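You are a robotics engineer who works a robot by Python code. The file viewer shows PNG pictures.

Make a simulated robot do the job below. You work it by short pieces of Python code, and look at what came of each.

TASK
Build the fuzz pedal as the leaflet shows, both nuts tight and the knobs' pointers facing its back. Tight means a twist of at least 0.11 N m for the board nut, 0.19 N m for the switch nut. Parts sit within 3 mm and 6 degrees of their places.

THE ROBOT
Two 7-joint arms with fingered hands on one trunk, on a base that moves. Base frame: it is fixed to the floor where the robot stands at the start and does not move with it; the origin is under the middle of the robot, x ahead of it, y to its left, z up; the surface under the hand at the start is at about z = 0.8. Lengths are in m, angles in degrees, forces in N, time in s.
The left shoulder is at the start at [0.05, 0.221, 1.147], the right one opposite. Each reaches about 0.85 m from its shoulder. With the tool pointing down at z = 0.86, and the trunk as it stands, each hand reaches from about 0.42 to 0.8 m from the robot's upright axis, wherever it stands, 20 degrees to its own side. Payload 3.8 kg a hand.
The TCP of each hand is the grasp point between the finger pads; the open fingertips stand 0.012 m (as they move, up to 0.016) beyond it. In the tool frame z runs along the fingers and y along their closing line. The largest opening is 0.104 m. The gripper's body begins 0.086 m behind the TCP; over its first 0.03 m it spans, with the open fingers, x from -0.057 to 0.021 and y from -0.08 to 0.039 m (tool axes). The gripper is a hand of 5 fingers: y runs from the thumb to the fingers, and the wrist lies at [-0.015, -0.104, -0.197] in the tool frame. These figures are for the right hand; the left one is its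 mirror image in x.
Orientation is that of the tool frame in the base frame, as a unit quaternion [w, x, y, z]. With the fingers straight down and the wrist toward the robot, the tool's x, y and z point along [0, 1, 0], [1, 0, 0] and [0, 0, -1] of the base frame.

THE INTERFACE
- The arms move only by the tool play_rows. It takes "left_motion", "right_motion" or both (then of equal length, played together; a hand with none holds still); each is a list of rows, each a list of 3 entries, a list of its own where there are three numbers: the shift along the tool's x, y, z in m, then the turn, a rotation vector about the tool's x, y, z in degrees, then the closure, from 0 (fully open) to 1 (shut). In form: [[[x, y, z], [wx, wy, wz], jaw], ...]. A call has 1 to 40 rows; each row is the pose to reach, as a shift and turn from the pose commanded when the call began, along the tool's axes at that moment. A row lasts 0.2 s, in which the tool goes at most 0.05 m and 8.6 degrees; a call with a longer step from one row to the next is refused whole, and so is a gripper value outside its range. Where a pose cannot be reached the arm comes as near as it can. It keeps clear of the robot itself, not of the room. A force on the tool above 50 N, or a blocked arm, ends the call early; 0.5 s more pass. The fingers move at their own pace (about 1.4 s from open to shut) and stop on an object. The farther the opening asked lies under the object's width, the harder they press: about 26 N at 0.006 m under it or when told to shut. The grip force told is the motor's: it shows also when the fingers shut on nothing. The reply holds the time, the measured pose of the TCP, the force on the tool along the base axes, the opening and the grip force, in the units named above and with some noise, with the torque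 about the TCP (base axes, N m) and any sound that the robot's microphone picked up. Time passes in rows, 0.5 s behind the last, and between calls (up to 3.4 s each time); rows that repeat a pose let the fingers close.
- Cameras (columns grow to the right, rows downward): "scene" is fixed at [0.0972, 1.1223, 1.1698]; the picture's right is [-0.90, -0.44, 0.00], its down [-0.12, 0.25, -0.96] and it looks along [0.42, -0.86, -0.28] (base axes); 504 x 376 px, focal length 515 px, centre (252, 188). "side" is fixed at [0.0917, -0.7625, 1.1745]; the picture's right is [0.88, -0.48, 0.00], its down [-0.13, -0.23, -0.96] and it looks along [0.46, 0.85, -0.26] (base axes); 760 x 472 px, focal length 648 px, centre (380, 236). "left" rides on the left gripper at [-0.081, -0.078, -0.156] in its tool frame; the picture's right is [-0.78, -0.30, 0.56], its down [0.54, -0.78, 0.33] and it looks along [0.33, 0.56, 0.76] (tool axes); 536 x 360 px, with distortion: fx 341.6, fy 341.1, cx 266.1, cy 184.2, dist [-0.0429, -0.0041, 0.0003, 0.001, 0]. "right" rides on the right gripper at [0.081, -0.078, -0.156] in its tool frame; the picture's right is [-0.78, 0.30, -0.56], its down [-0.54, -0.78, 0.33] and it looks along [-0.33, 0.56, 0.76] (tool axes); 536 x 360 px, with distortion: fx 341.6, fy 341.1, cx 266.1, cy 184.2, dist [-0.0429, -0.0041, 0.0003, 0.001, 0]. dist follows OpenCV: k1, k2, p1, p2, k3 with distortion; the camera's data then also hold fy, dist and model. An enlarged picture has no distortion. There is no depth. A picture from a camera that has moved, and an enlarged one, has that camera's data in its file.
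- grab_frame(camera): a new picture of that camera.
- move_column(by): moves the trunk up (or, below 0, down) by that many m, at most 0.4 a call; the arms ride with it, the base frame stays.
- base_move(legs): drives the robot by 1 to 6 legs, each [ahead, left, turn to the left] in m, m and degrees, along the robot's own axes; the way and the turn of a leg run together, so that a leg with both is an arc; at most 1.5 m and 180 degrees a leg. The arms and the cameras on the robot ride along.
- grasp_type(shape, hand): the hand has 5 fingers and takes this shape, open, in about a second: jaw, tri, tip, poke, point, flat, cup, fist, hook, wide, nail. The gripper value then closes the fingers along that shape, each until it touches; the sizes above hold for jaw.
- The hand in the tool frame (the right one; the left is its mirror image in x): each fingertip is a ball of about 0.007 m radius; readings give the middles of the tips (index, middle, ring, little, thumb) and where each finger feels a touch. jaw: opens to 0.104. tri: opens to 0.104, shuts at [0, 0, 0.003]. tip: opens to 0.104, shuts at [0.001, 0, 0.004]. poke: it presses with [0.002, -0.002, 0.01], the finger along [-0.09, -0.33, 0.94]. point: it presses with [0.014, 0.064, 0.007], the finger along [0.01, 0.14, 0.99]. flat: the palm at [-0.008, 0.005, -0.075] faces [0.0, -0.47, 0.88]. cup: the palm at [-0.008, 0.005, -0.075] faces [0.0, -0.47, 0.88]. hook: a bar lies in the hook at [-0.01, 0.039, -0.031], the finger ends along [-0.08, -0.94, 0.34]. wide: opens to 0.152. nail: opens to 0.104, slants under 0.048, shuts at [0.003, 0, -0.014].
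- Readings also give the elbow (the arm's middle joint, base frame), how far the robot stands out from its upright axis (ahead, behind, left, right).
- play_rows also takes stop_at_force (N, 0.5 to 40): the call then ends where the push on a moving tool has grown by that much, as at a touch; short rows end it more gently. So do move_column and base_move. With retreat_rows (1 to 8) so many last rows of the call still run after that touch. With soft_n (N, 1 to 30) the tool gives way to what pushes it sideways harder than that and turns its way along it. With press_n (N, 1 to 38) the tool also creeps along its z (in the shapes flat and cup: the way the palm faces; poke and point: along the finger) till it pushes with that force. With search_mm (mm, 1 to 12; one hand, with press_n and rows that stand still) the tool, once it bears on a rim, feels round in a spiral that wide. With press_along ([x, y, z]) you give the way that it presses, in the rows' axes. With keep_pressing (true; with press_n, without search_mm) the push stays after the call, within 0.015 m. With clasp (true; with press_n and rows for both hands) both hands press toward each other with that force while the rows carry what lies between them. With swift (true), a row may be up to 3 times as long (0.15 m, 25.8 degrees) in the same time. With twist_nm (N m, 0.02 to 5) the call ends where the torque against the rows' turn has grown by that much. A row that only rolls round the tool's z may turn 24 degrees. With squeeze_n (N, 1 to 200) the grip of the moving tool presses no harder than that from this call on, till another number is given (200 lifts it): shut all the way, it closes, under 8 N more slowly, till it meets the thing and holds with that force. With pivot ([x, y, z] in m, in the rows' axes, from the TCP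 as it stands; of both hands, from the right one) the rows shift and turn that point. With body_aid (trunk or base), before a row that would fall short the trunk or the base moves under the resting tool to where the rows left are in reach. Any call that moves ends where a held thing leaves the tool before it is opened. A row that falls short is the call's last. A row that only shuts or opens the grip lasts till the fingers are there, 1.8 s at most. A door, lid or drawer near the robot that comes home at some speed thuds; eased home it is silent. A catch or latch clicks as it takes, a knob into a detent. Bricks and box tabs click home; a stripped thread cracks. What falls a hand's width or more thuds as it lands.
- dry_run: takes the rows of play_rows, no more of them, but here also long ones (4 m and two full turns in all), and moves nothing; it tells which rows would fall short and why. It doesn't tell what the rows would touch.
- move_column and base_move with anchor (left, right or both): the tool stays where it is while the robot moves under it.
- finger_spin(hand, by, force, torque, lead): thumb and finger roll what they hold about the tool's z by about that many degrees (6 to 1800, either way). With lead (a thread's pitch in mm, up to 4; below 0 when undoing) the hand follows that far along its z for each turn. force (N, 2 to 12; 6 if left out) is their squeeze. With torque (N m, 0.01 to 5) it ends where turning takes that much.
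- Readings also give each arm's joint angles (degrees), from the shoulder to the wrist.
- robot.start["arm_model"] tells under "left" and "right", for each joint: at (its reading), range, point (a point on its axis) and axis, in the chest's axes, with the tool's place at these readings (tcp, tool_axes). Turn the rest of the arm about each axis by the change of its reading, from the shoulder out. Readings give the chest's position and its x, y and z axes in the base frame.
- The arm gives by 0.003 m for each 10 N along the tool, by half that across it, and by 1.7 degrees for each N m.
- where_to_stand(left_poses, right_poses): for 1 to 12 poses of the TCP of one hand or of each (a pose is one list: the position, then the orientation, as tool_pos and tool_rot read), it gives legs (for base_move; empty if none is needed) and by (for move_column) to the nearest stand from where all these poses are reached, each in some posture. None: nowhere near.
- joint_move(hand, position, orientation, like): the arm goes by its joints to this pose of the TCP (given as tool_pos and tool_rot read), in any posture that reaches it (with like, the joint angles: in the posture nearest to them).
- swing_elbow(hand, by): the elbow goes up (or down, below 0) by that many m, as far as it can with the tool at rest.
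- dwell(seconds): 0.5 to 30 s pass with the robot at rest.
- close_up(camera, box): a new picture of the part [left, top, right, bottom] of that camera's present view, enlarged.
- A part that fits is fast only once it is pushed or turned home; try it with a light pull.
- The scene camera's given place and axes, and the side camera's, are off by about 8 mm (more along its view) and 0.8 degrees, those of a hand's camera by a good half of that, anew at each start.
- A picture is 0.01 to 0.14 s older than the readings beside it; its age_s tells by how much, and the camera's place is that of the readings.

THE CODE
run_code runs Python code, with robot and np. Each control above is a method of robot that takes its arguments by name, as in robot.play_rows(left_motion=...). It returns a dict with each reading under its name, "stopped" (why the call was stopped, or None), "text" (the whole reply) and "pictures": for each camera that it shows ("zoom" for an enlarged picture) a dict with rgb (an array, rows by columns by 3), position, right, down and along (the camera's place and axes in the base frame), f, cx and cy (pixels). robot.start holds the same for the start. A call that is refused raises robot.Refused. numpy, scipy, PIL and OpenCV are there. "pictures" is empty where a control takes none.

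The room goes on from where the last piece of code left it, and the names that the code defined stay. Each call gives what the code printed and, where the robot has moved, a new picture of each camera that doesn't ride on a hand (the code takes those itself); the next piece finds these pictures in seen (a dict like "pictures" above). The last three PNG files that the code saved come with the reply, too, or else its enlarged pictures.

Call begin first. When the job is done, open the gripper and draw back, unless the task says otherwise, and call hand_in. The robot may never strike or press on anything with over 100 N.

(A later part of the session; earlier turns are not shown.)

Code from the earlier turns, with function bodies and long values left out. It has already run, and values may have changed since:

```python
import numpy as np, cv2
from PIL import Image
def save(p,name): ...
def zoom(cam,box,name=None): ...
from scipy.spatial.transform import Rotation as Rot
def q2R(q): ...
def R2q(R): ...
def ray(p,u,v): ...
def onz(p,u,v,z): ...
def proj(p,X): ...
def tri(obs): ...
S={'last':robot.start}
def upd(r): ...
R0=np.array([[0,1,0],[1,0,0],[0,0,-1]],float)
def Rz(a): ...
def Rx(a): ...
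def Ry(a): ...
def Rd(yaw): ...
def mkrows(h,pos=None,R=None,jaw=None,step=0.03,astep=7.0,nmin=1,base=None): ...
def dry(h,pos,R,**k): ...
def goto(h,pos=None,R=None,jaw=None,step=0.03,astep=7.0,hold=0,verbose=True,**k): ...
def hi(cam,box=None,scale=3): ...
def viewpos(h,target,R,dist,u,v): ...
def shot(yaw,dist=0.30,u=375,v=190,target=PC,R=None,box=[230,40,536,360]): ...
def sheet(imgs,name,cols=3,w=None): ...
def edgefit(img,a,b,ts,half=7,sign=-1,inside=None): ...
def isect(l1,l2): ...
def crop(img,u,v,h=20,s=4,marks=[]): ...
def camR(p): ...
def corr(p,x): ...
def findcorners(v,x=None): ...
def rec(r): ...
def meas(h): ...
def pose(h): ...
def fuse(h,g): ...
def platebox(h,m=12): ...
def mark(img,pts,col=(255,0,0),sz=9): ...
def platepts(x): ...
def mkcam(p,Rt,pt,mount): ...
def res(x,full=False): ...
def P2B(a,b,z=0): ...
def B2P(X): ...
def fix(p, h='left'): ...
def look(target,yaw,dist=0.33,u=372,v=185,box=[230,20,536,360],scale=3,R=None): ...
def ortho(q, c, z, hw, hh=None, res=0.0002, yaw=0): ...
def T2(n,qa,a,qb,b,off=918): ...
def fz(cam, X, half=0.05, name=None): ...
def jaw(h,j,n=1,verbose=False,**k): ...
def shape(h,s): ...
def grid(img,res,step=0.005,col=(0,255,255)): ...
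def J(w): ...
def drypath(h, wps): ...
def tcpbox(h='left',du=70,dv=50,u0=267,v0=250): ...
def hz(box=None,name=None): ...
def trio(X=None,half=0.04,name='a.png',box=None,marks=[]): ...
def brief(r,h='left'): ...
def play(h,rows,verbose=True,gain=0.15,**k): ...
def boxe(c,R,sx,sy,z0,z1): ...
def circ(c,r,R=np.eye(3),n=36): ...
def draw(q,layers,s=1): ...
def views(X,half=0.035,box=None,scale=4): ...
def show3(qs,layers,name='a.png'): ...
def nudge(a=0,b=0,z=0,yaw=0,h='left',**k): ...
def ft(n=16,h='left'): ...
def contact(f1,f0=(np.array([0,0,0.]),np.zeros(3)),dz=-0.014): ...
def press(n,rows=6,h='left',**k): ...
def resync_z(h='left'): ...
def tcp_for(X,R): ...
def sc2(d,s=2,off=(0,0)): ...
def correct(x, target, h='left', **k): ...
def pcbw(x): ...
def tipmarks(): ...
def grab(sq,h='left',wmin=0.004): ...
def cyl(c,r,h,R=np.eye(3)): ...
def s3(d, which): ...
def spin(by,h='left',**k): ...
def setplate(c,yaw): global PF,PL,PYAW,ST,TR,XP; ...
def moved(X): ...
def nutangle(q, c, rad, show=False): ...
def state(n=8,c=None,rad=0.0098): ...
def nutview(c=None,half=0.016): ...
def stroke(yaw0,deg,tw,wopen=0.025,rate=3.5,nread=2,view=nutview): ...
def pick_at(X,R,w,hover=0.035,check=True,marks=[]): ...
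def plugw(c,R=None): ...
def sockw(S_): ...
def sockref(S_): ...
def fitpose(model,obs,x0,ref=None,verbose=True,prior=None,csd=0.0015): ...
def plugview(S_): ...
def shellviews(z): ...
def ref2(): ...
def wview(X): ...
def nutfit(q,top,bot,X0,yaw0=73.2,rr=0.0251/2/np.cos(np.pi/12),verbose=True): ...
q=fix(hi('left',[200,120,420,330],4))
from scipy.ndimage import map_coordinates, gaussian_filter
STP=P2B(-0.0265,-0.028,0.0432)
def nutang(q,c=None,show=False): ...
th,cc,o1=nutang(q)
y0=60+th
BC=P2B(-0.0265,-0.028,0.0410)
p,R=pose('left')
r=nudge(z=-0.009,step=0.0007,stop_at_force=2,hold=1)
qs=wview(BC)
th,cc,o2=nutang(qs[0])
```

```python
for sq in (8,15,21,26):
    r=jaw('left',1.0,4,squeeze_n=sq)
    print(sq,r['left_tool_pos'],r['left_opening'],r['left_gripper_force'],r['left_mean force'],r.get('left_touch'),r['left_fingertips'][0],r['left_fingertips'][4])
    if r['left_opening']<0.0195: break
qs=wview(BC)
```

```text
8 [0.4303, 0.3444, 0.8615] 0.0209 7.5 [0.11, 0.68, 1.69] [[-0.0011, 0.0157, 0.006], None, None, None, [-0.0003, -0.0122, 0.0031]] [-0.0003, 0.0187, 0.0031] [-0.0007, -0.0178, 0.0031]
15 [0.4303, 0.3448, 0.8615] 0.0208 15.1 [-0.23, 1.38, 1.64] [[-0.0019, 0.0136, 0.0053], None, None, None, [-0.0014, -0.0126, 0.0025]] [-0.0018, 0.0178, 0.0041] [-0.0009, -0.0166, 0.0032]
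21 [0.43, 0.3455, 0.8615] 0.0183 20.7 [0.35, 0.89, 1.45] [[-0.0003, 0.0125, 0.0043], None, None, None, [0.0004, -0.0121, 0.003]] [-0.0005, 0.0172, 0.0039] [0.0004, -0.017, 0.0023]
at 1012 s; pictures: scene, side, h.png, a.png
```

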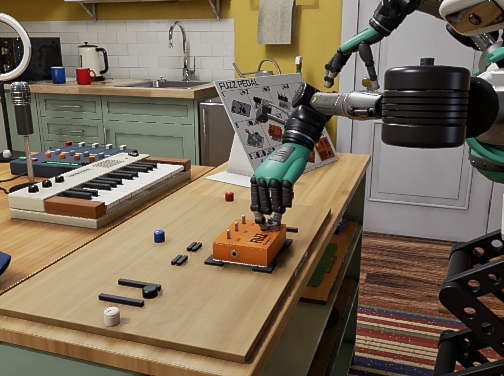

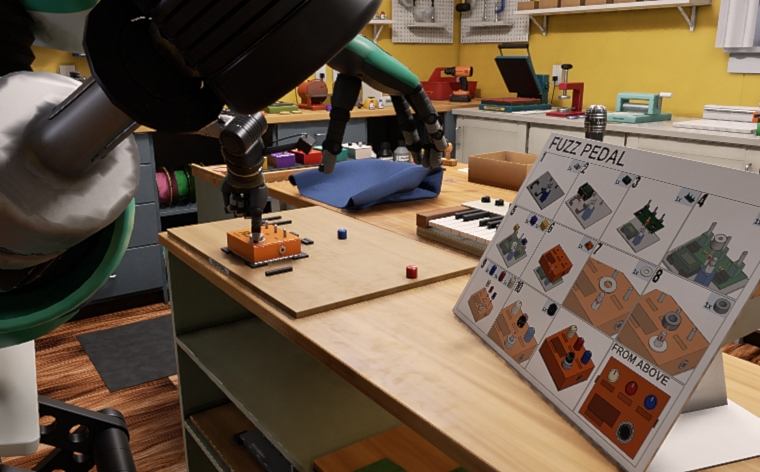

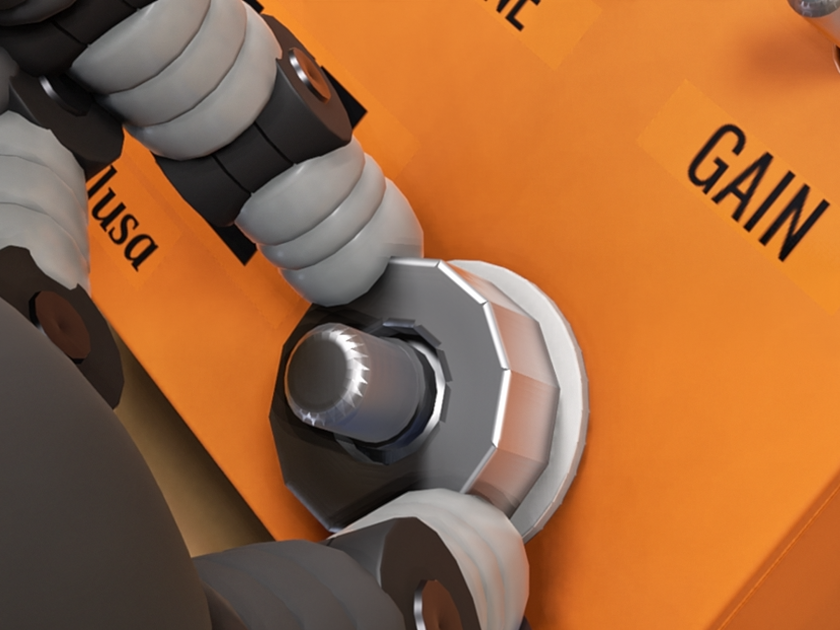

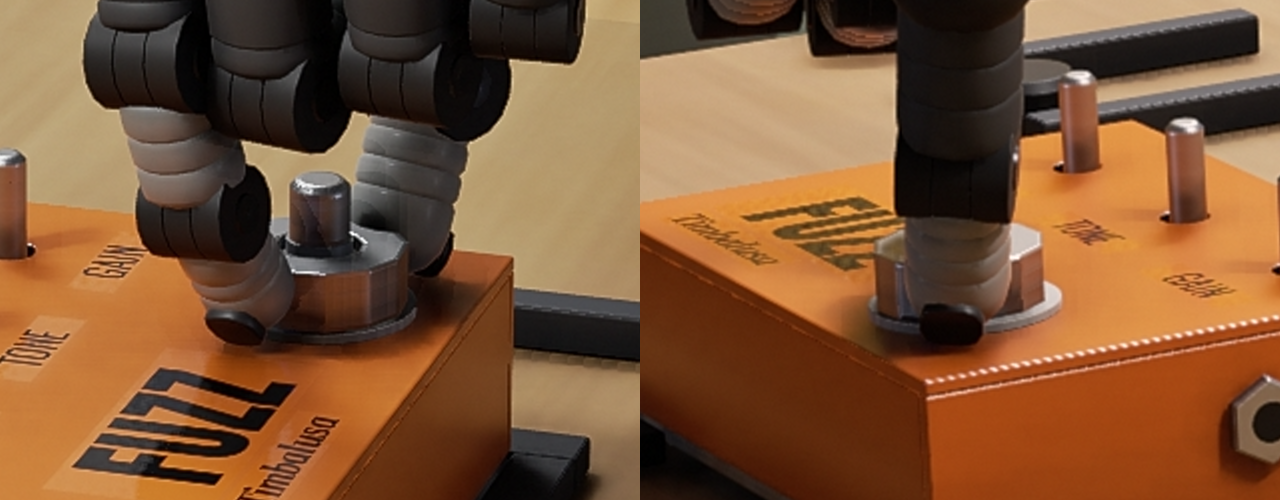

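```python
def tz(n=4):
    T=[];F=[]
    for i in range(n):
        r=upd(robot.dwell(seconds=0.5)); T.append(r['left_ft_torque'][2]); F.append(r['left_mean force'])
    return np.mean(T),np.mean(F,0),r
def yawm(): return Rot.from_matrix(meas('left')[1]@R0.T).as_euler('xyz',degrees=True)[2]
def turn(steps,d=2.0,lim=0.24,n=4):
    for i in range(steps):
        r=nudge(yaw=-d,astep=d,verbose=False); snd=[l for l in r['text'].split('\n') if 'heard' in l]
        T,F,r=tz(n)
        print(round(yawm(),1),'Tz',round(T,3),'F',np.round(F,1),'open',r['left_opening'],r['left_tool_pos'],snd)
        if T>lim or r['left_opening']<0.0165 or np.hypot(*F[:2])>4.5: break
print(tz(4)[:2])
turn(6)
qs=wview(BC); th,cc,o2=nutang(qs[0])
```

```text
(np.float64(-0.0975), array([ 1.9 , -0.27,  1.16]))
73.9 Tz -0.1 F [ 0.  -1.   0.9] open 0.0184 [0.4307, 0.3453, 0.8615] []
71.9 Tz -0.017 F [ 0.8 -1.2  0.2] open 0.0184 [0.4301, 0.3455, 0.8617] []
69.9 Tz 0.035 F [0.7 0.3 1.1] open 0.0185 [0.43, 0.3453, 0.8616] []
68.0 Tz 0.082 F [-1.8 -0.1  1.2] open 0.0188 [0.4299, 0.3454, 0.8617] []
65.9 Tz -0.01 F [-2.2  2.6  1.3] open 0.0184 [0.4304, 0.3462, 0.863] []
63.8 Tz -0.02 F [-3.4  2.3  1.1] open 0.0184 [0.4281, 0.346, 0.8621] []
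flat normal mod 30: 3.5 centre off mm 0.0 -0.6000000000000001
at 1029 s; pictures: scene, side, h.png, a.png
```

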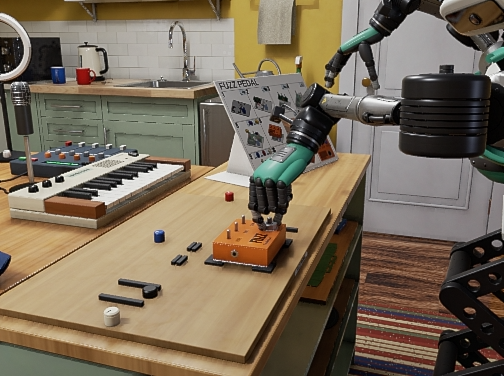

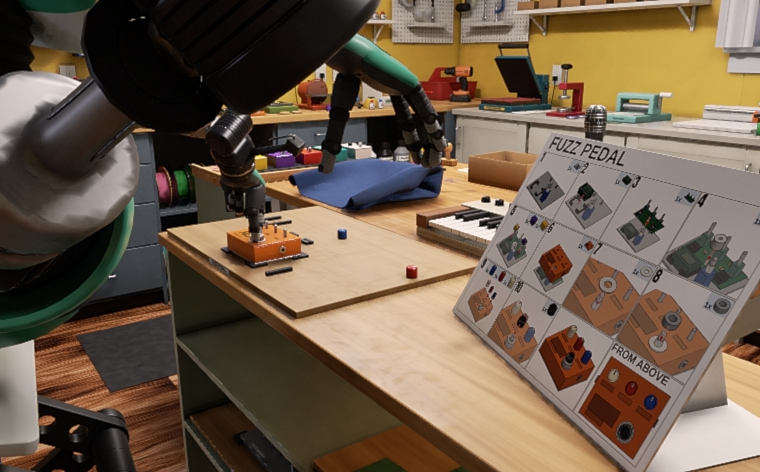

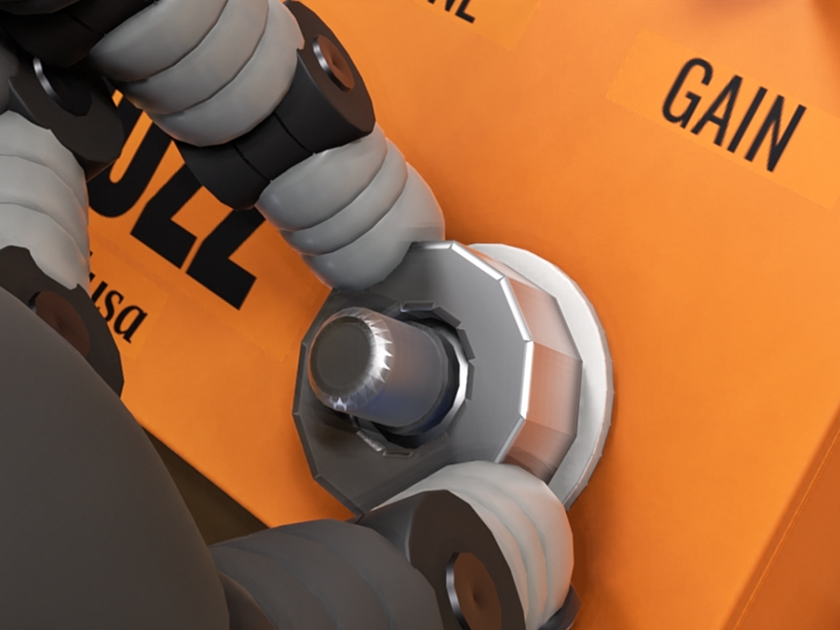

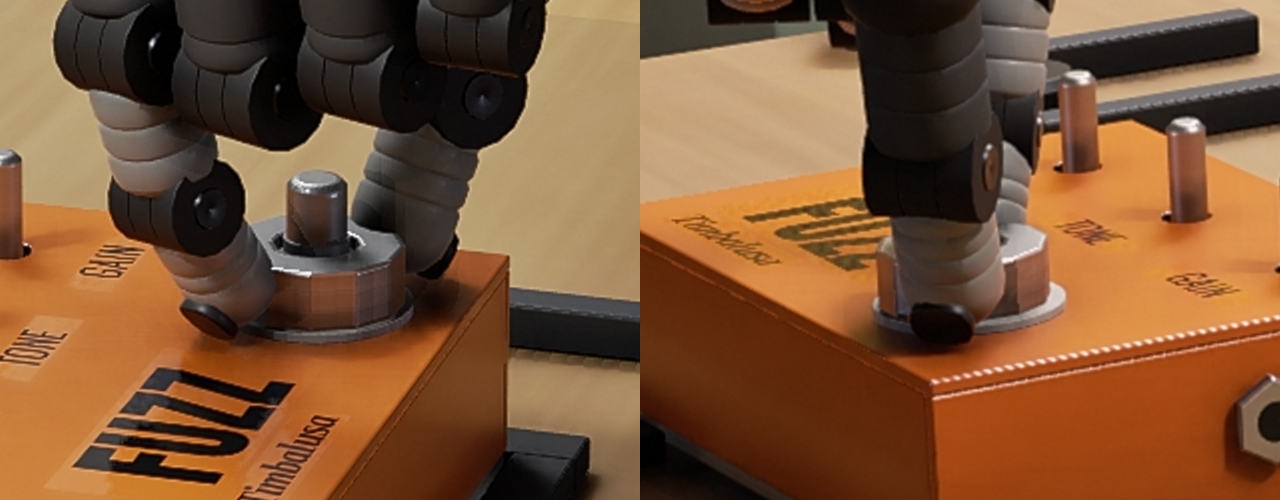

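```python
def recentre(F,g=0.0002):
    p,R=pose('left'); return goto('left',p+np.r_[np.clip(g*F[:2],-0.001,0.001),0],step=0.002,gain=0,verbose=False)
recentre(np.array([-3.4,2.3]))
def raw(n=6):
    T=[];F=[]
    for i in range(n):
        r=upd(robot.dwell(seconds=0.5)); T.append(r['left_ft_torque']); F.append(r['left_mean force'])
    T=np.array(T); F=np.array(F); print(round(yawm(),1),'Tz',T[:,2],'mean',np.round(T.mean(0),3),'F',np.round(F.mean(0),1),'sd',np.round(F.std(0),1),'open',r['left_opening']); return T.mean(0),F.mean(0)
def nang():
    q=fix(zoom('left',[225,205,325,285])); return nutang(q)[0]
T,F=raw(); nang()
for i in range(4):
    nudge(yaw=-3,astep=1.5,verbose=False); T,F=raw(5); nang()
    if np.hypot(*F[:2])>2: recentre(F)
    if T[2]>0.22: break
qs=wview(BC)
```

```text
63.8 Tz [-0.02 -0.02 -0.03 -0.01  0.02 -0.01] mean [ 0.06  -0.013 -0.012] F [-2.5  0.8  1.1] sd [0.2 0.1 0.2] open 0.0183
flat normal mod 30: 6.0 centre off mm -0.2 -0.4
61.3 Tz [0.03 0.02 0.06 0.04 0.04] mean [ 0.042 -0.018  0.038] F [-2.1  0.   0.7] sd [0.4 0.1 0.1] open 0.0183
flat normal mod 30: 4.0 centre off mm 0.2 -0.6000000000000001
58.2 Tz [0.07 0.09 0.07 0.09 0.12] mean [ 0.066 -0.032  0.088] F [0.3 1.6 1.4] sd [0.4 0.2 0.2] open 0.0184
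flat normal mod 30: 2.5 centre off mm -0.6000000000000001 -0.4
55.0 Tz [0.05 0.04 0.05 0.02 0.06] mean [ 0.036 -0.036  0.044] F [1.7 0.4 2.2] sd [0.7 0.5 0.6] open 0.0179
flat normal mod 30: 29.5 centre off mm -0.4 0.0
51.8 Tz [0.07 0.07 0.1  0.02 0.09] mean [-0.008 -0.026  0.07 ] F [ 2.1 -2.2  1.3] sd [0.5 0.6 0.3] open 0.0175
flat normal mod 30: 25.0 centre off mm -1.4000000000000001 0.4
at 1046 s; pictures: scene, side, h.png, a.png
```

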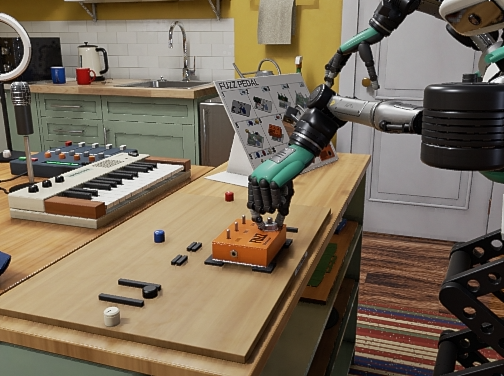

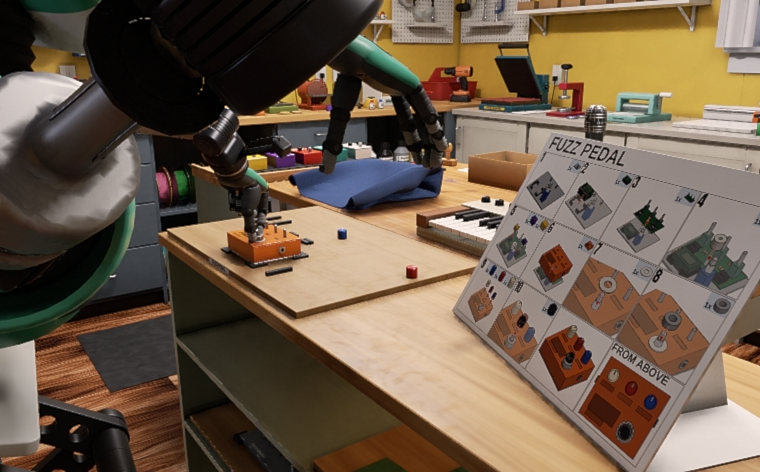

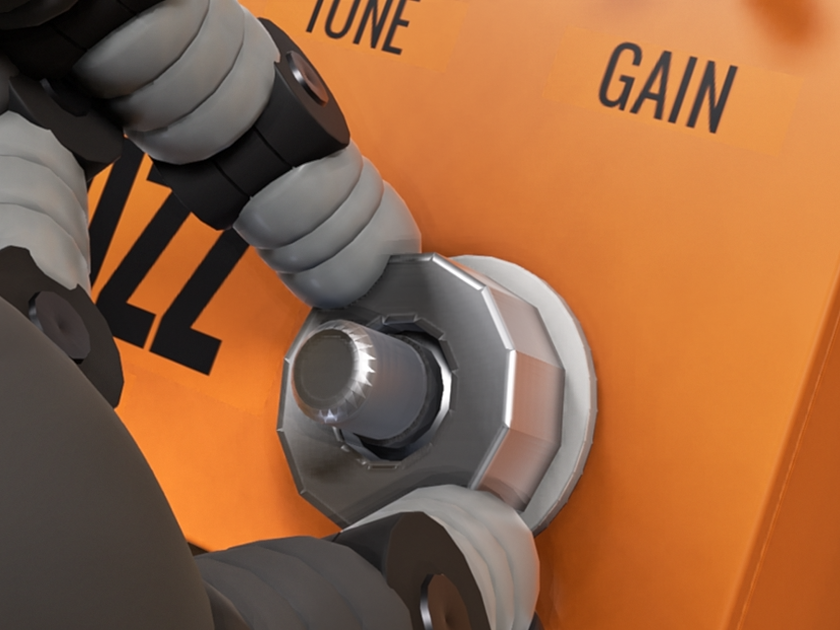

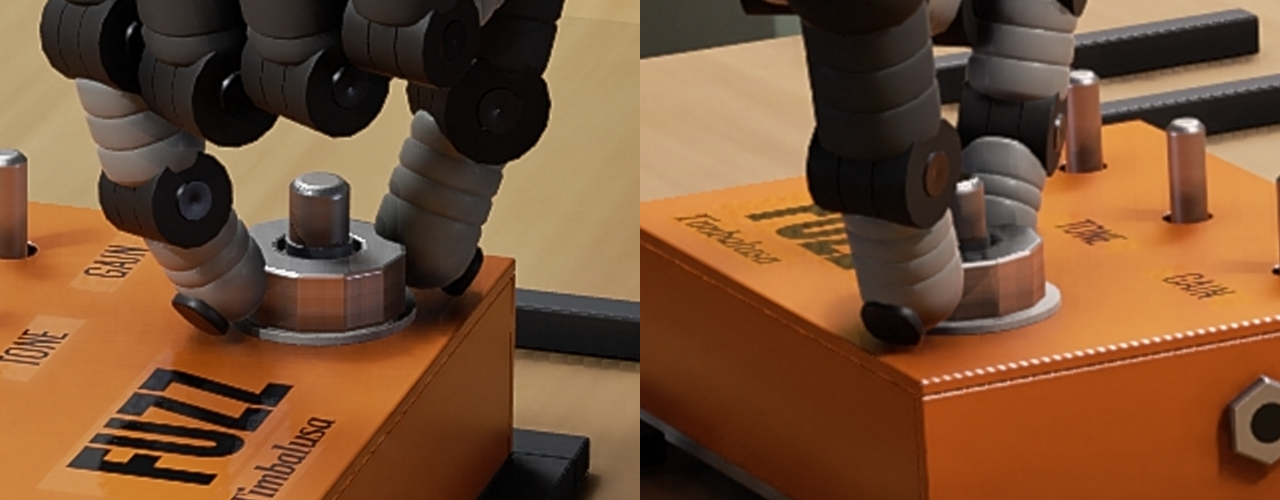

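```python
def regrip(y,sq=21,z=None):
    jaw('left',J(0.032),3,squeeze_n=8)
    nudge(z=0.002,verbose=False)
    R=Rd(y); goto('left',tcp_for(np.r_[BC[:2],0],R)*[1,1,0]+[0,0,pose('left')[0][2]],R,astep=4,hold=2,verbose=False,gain=0.3)
    q=fix(zoom('left',[225,205,325,285])); th,cc,o=nutang(q)
    p,R=pose('left'); t=tcp_for(cc,R)
    goto('left',np.r_[t[:2],p[2]],step=0.001,hold=1,gain=0,verbose=False)
    r=nudge(z=-0.005,step=0.0007,stop_at_force=2,hold=1,verbose=False); print('down',r['left_tool_pos'],bool(r['stopped']))
    for s in (8,15,sq):
        r=jaw('left',1.0,3,squeeze_n=s)
    print('grip',r['left_opening'],r['left_gripper_force'],r['left_mean force'],r.get('left_touch'))
    return th
def work(n,d=3,lim=0.22):
    for i in range(n):
        r=nudge(yaw=-d,astep=1.5,verbose=False); snd=[l for l in r['text'].split('\n') if 'heard' in l]
        if snd: print(snd); break
        T,F=raw(4); nang()
        if T[2]>lim or S['last']['left_opening']<0.016: break
        if np.hypot(*F[:2])>2: recentre(F)
regrip(85)
T,F=raw(4); nang()
work(10)
qs=wview(BC)
```

```text
flat normal mod 30: 25.5 centre off mm -0.4 0.2
down [0.4306, 0.3449, 0.8629] True
grip 0.0207 21.4 [-0.12, -0.6, 0.89] [[0.0, 0.0132, 0.0032], None, None, None, [0.0, -0.0125, 0.003]]
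84.7 Tz [ 0.04  0.01 -0.01  0.  ] mean [ 0.005 -0.02   0.01 ] F [-0.2 -1.6  0.4] sd [0.1 0.3 0.1] open 0.0201
flat normal mod 30: 26.5 centre off mm -1.2000000000000002 0.6000000000000001
82.0 Tz [0.04 0.06 0.06 0.03] mean [0.012 0.    0.048] F [-1.3 -0.7  0.3] sd [0.1 0.2 0.1] open 0.0201
flat normal mod 30: 23.0 centre off mm -1.0 0.2
79.2 Tz [0.09 0.11 0.08 0.09] mean [-0.002 -0.005  0.092] F [-0.3  0.5  0.5] sd [0.8 0.5 0.2] open 0.0203
flat normal mod 30: 23.0 centre off mm -0.4 0.2
76.3 Tz [0.2  0.24 0.18 0.17] mean [ 0.032 -0.028  0.198] F [0.3 1.5 1.6] sd [0.2 0.2 0.3] open 0.0207
flat normal mod 30: 21.5 centre off mm -0.4 0.2
73.3 Tz [0.24 0.24 0.25 0.23] mean [ 0.02  -0.002  0.24 ] F [-1.  -0.   1.2] sd [0.1 0.  0.1] open 0.0207
flat normal mod 30: 22.0 centre off mm -0.4 0.2
at 1070 s; pictures: scene, side, h.png, a.png
```

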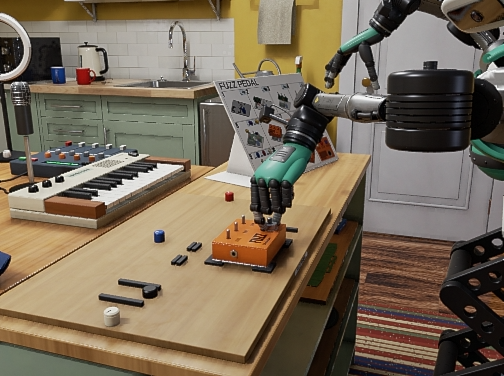

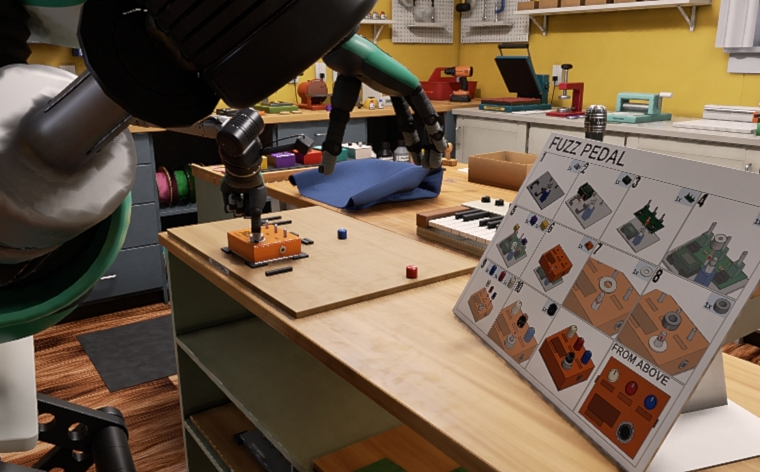

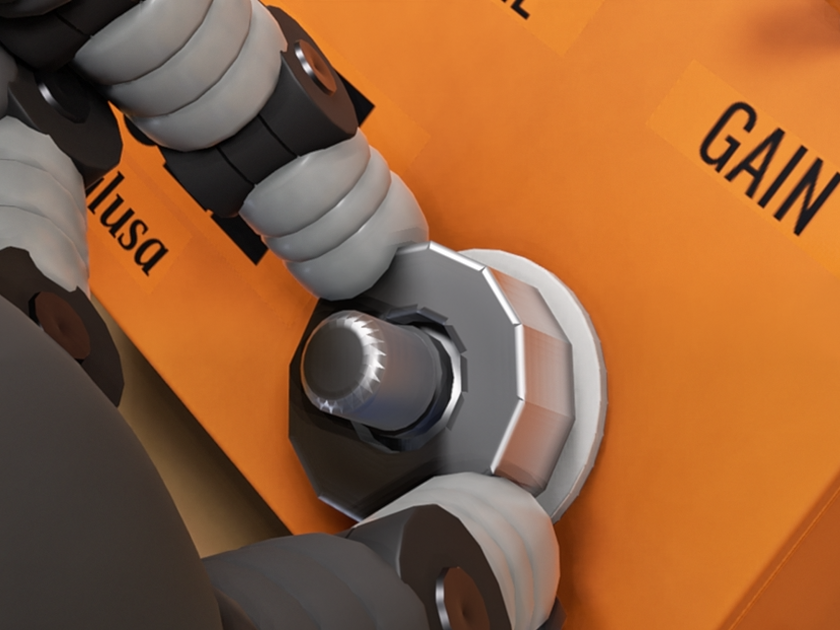

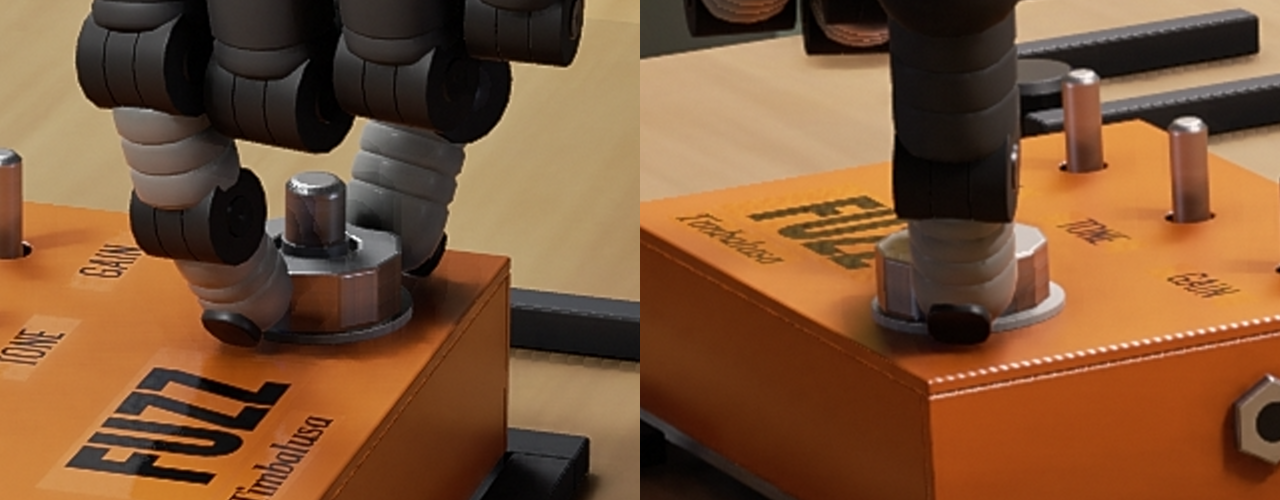

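```python
for i in range(3):
    T,F=raw(8); nang()
print(S['last'].get('left_touch'))
```

```text
73.3 Tz [0.27 0.27 0.25 0.26 0.22 0.25 0.23 0.22] mean [ 0.031 -0.001  0.246] F [-1.   0.1  1. ] sd [0.2 0.2 0.2] open 0.0208
flat normal mod 30: 21.0 centre off mm -0.4 0.2
73.2 Tz [ 0.2   0.02 -0.01 -0.01  0.01  0.03  0.01  0.03] mean [-0.058 -0.038  0.035] F [0.2 7.1 5.1] sd [1.  3.7 2.3] open 0.0048
flat normal mod 30: 19.0 centre off mm -1.6 0.0
73.2 Tz [ 0.05  0.    0.02  0.01 -0.01  0.03  0.03 -0.01] mean [-0.064 -0.038  0.015] F [0.7 9.3 6.2] sd [0.3 0.2 0.2] open 0.0047
flat normal mod 30: 16.5 centre off mm -1.2000000000000002 -0.4
[[-0.0033, -0.0032, 0.0011], None, None, None, None]
at 1083 s; pictures: scene, side, 1655_zoom.png, 1664_zoom.png, 1673_zoom.png
```

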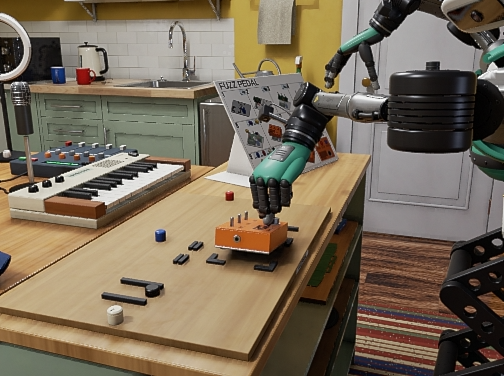

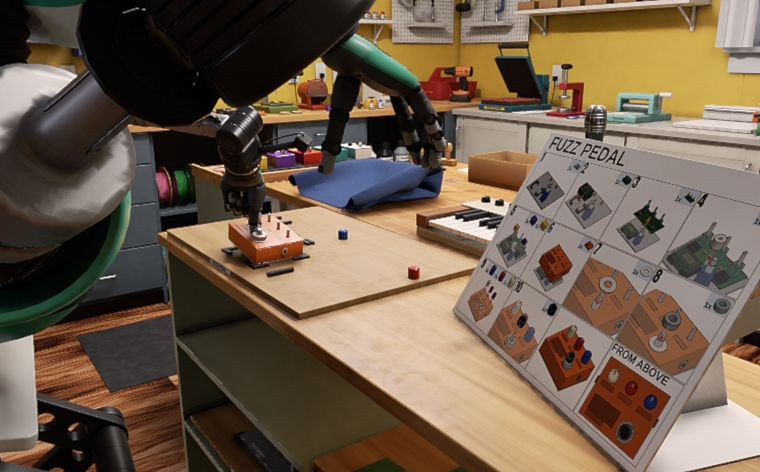

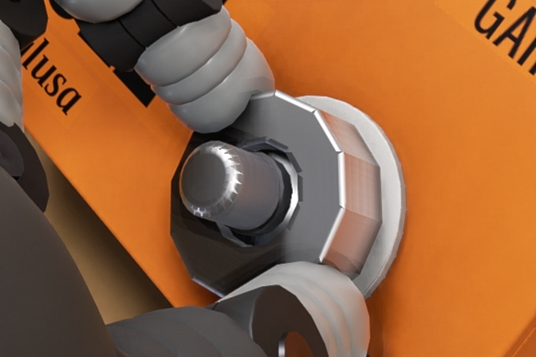

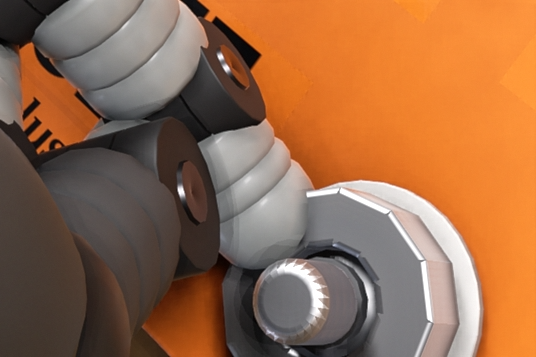

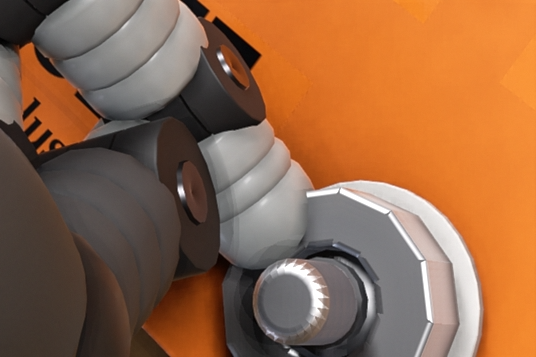

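```python
print(S['last']['left_fingertips'],S['last']['left_tool_pos'])
C0=P2B(0,0,0.02)
a=fz('scene',C0,0.11); b=fz('side',C0,0.11)
Image.fromarray(draw(a,[],2)).save('a.png'); Image.fromarray(draw(b,[],2)).save('b.png')
q=fix(hi('left',[130,100,450,360],3)); save(q,'h.png')
```

```text
[[-0.0045, -0.0035, -0.0012], [0.0079, -0.0021, -0.0585], [0.0249, -0.0049, -0.0653], [0.0376, -0.0066, -0.0706], [0.0029, 0.009, -0.0052]] [0.4301, 0.3482, 0.8633]
at 1083 s; pictures: a.png, b.png, h.png
```

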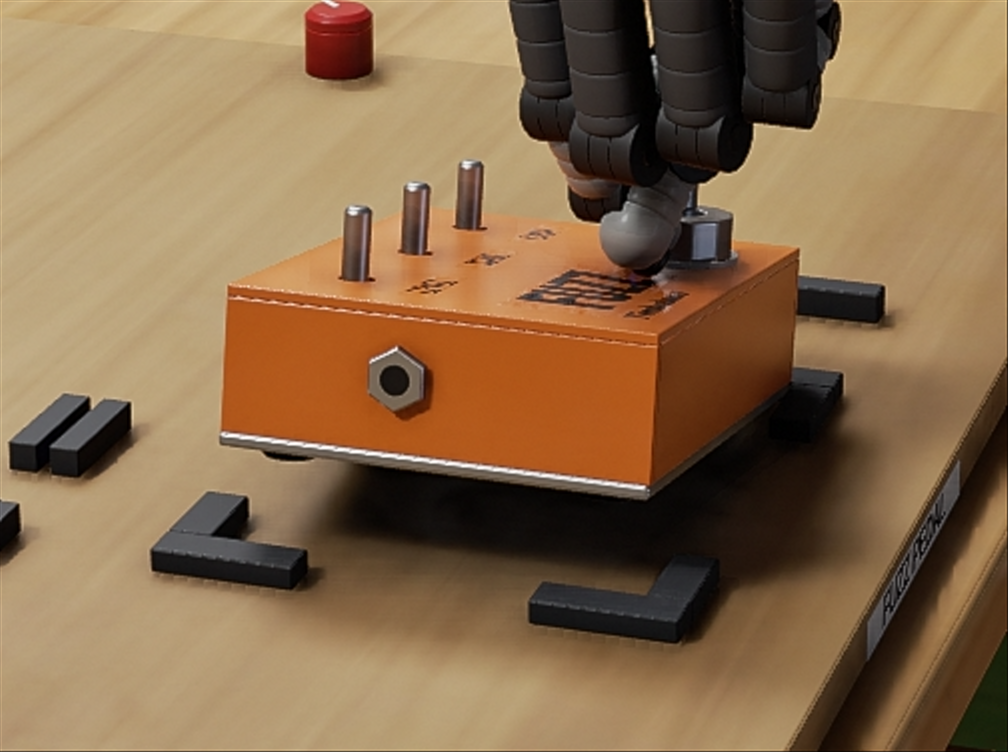

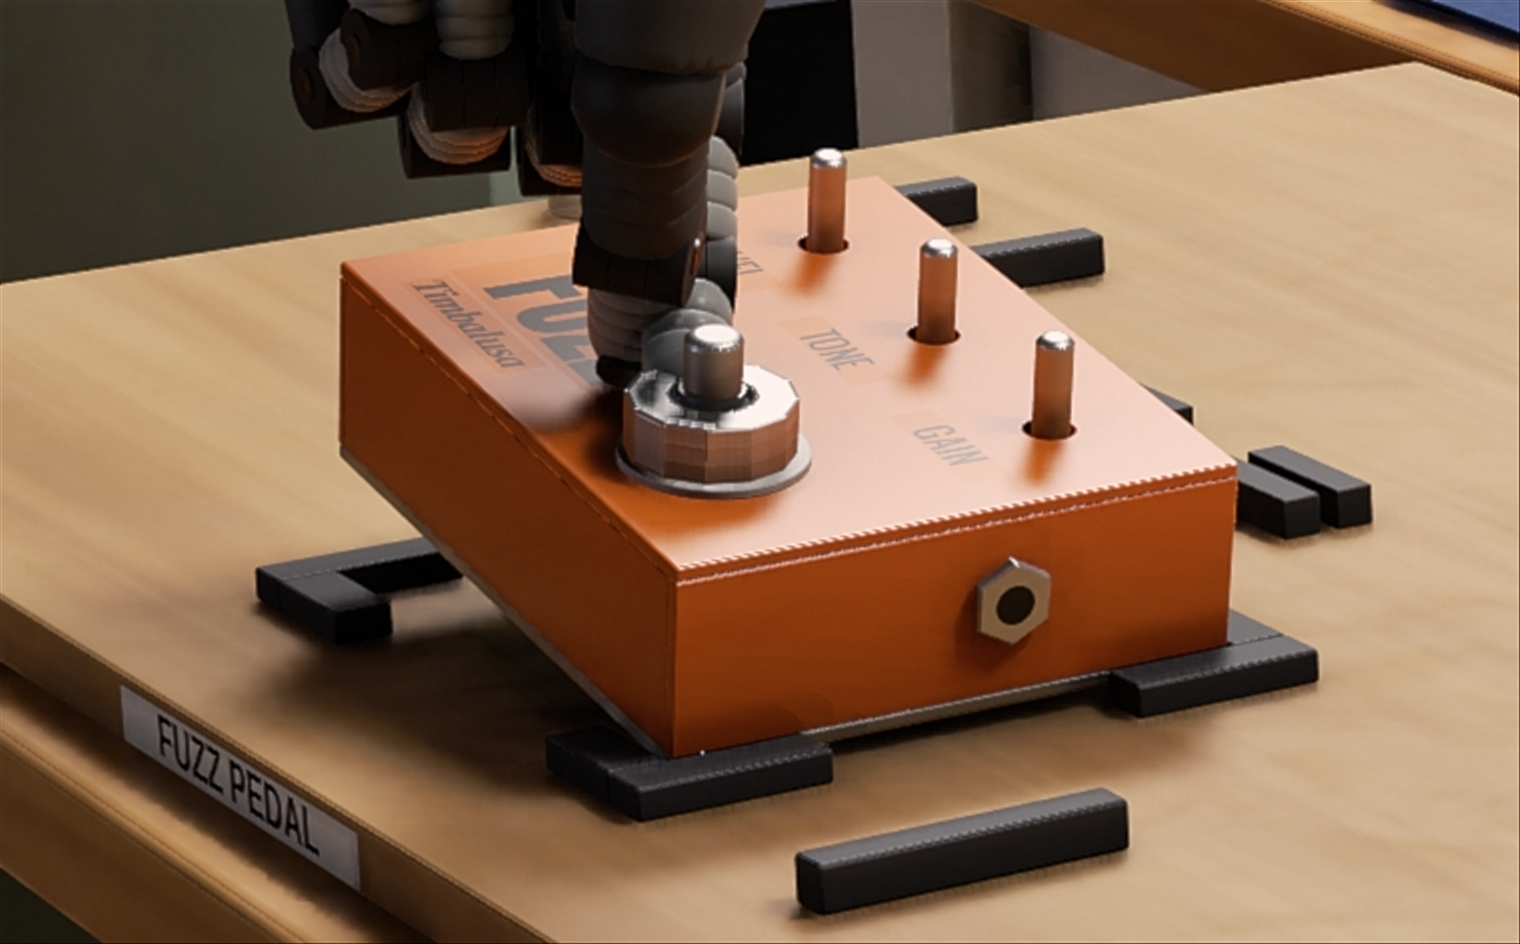

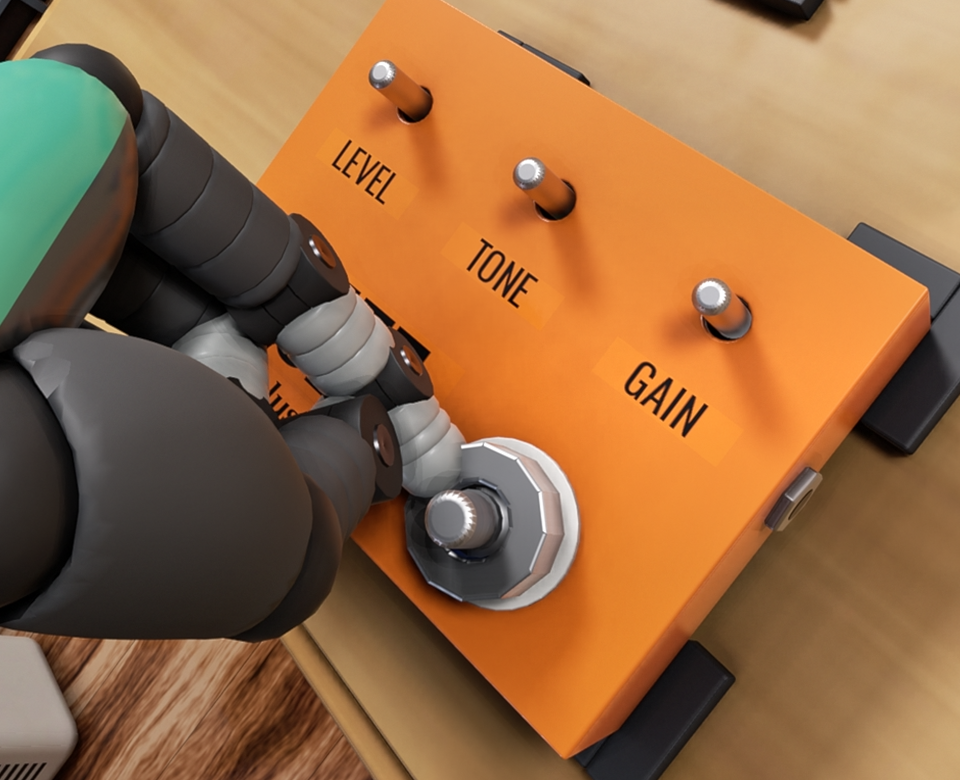

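```python
r=nudge(b=0.007,z=-0.001,step=0.0005,hold=2)
print(r['left_fingertips'][0],r['left_fingertips'][4],r.get('left_touch'))
a=fz('scene',C0,0.11); b=fz('side',C0,0.11)
sheet([a['rgb'],b['rgb']],'a.png',2)
```

```text
t=1083.4 pos=[0.4313, 0.3509, 0.8646] rpy=[-0.5 -0.3 73.3] F=[-0.7, 4.3, 1.4] T=[0.0, -0.05, 0.04] open=0.0041 grip=20.8 || touch: [[-0.0034, -0.0024, 0.0014], -, -, -, -] | stopped in row 2 (left hand): the held thing left the tool; the commanded pose is now the measured one
[-0.0045, -0.0035, -0.0012] [0.0029, 0.009, -0.0052] [[-0.0034, -0.0024, 0.0014], None, None, None, None]
at 1083 s; pictures: scene, side, a.png
```

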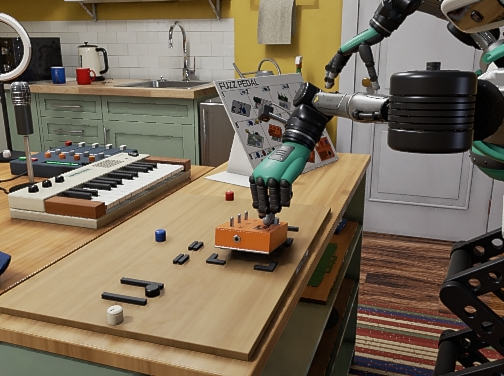

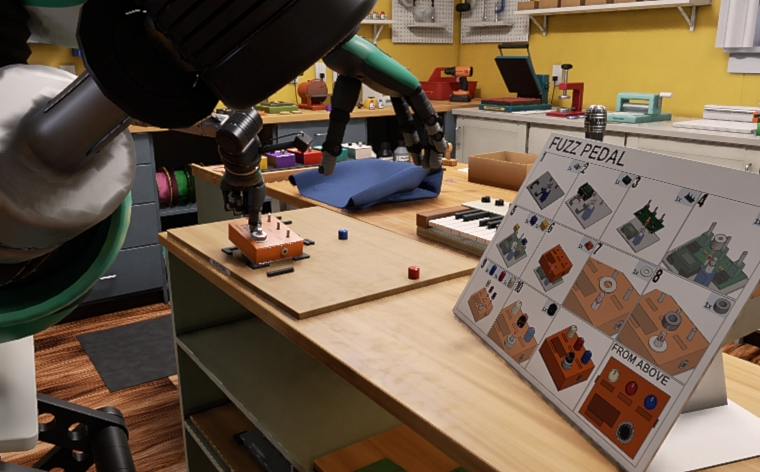

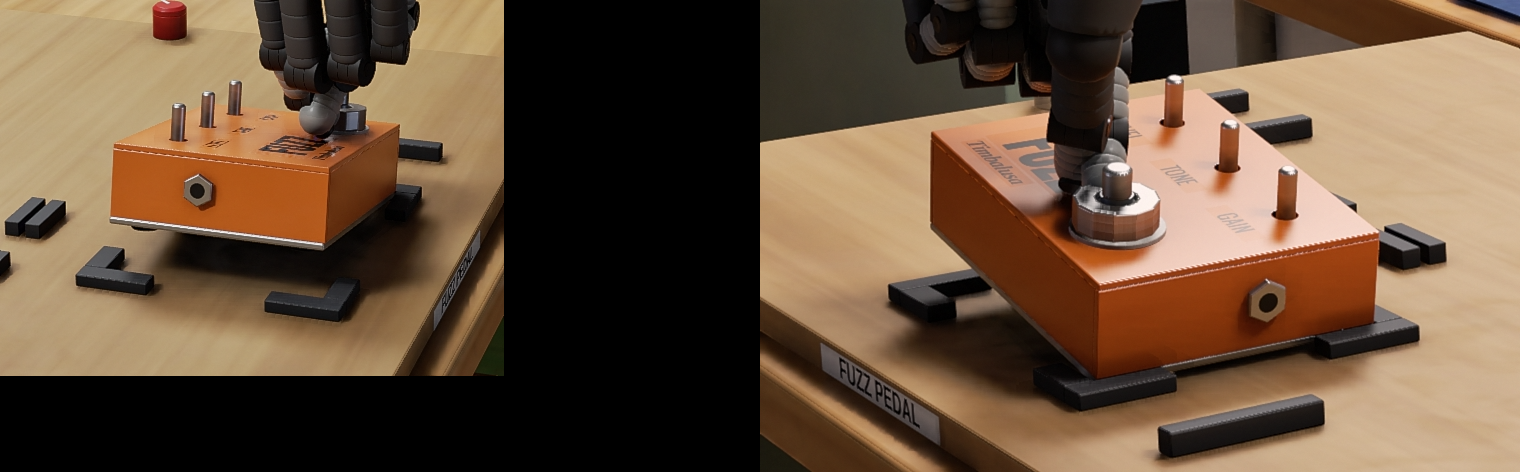

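```python
r=nudge(b=0.005,z=-0.0025,step=0.0005,hold=2)
print(r['left_fingertips'][0],r['left_fingertips'][4],r.get('left_touch'))
a=fz('scene',C0,0.11); b=fz('side',C0,0.11)
sheet([a['rgb'],b['rgb']],'a.png',2)
```

```text
t=1086.3 pos=[0.4307, 0.3536, 0.8608] rpy=[-0.3 -0.4 73.3] F=[0.6, 4.6, 1.1] T=[0.01, -0.04, -0.01] open=0.0032 grip=22.1 || mean force: [1.23, 5.51, 0.2] | touch: [[-0.0043, -0.0039, 0.0], -, -, -, -]
[-0.0036, -0.0049, -0.0012] [0.0029, 0.009, -0.0052] [[-0.0043, -0.0039, 0.0], None, None, None, None]
at 1086 s; pictures: scene, side, a.png
```

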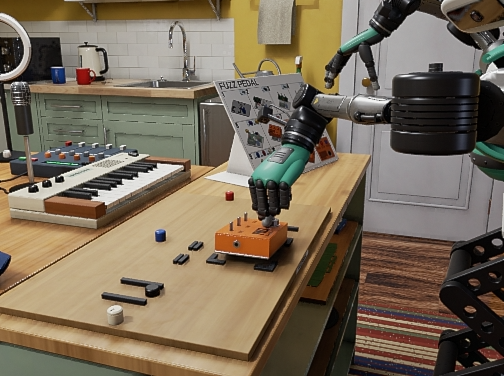

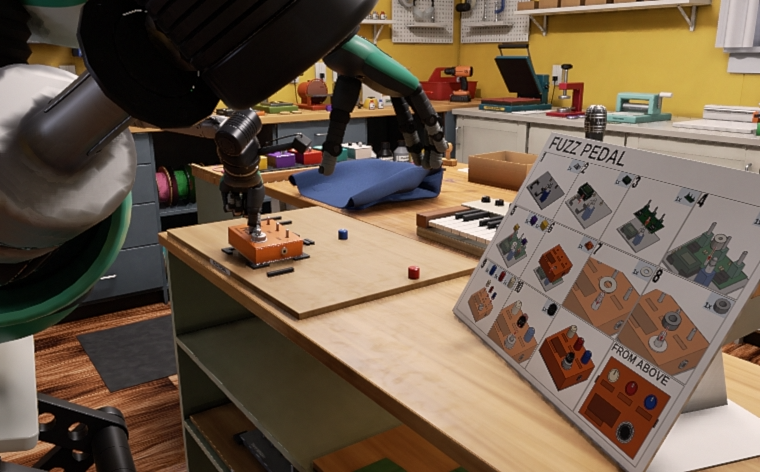

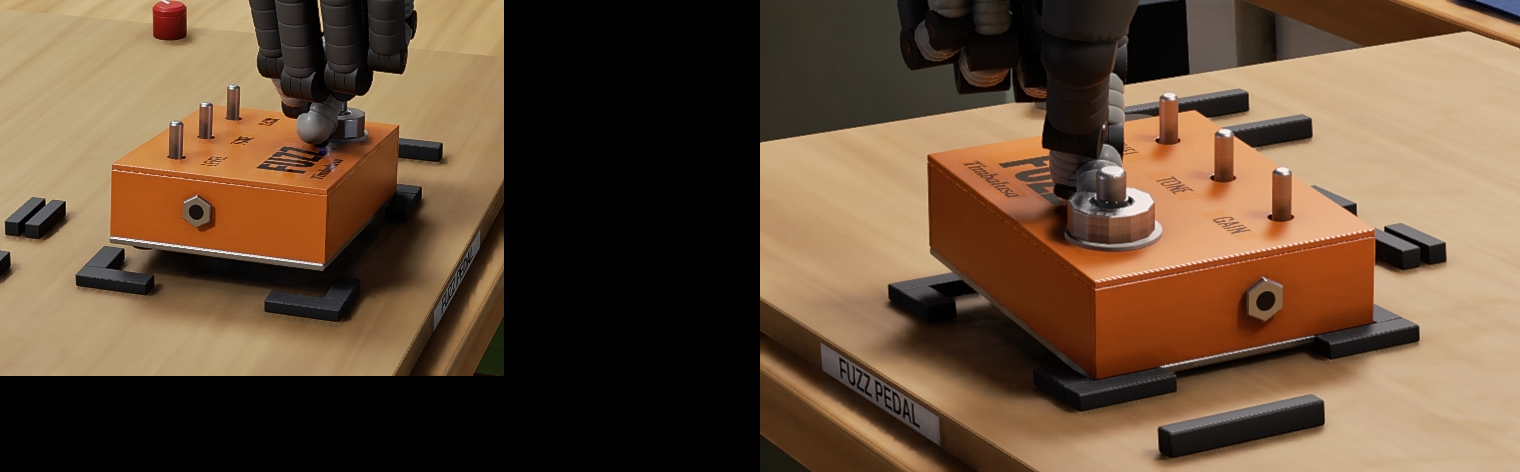

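```python
r=nudge(b=0.0045,z=-0.002,step=0.0004,hold=2)
print(r['left_fingertips'][0],r['left_fingertips'][4],r.get('left_touch'))
a=fz('scene',C0,0.11); b=fz('side',C0,0.11)
sheet([a['rgb'],b['rgb']],'a.png',2)
```

```text
t=1089.4 pos=[0.4297, 0.3583, 0.859] rpy=[-0.3 -0.3 73.2] F=[1.0, 3.5, -1.2] T=[0.01, -0.02, -0.02] open=0.0009 grip=20.5 || mean force: [0.02, 3.77, -0.71]
[-0.0033, -0.0049, -0.0004] [0.0044, 0.0092, -0.0041] None
at 1089 s; pictures: scene, side, a.png
```

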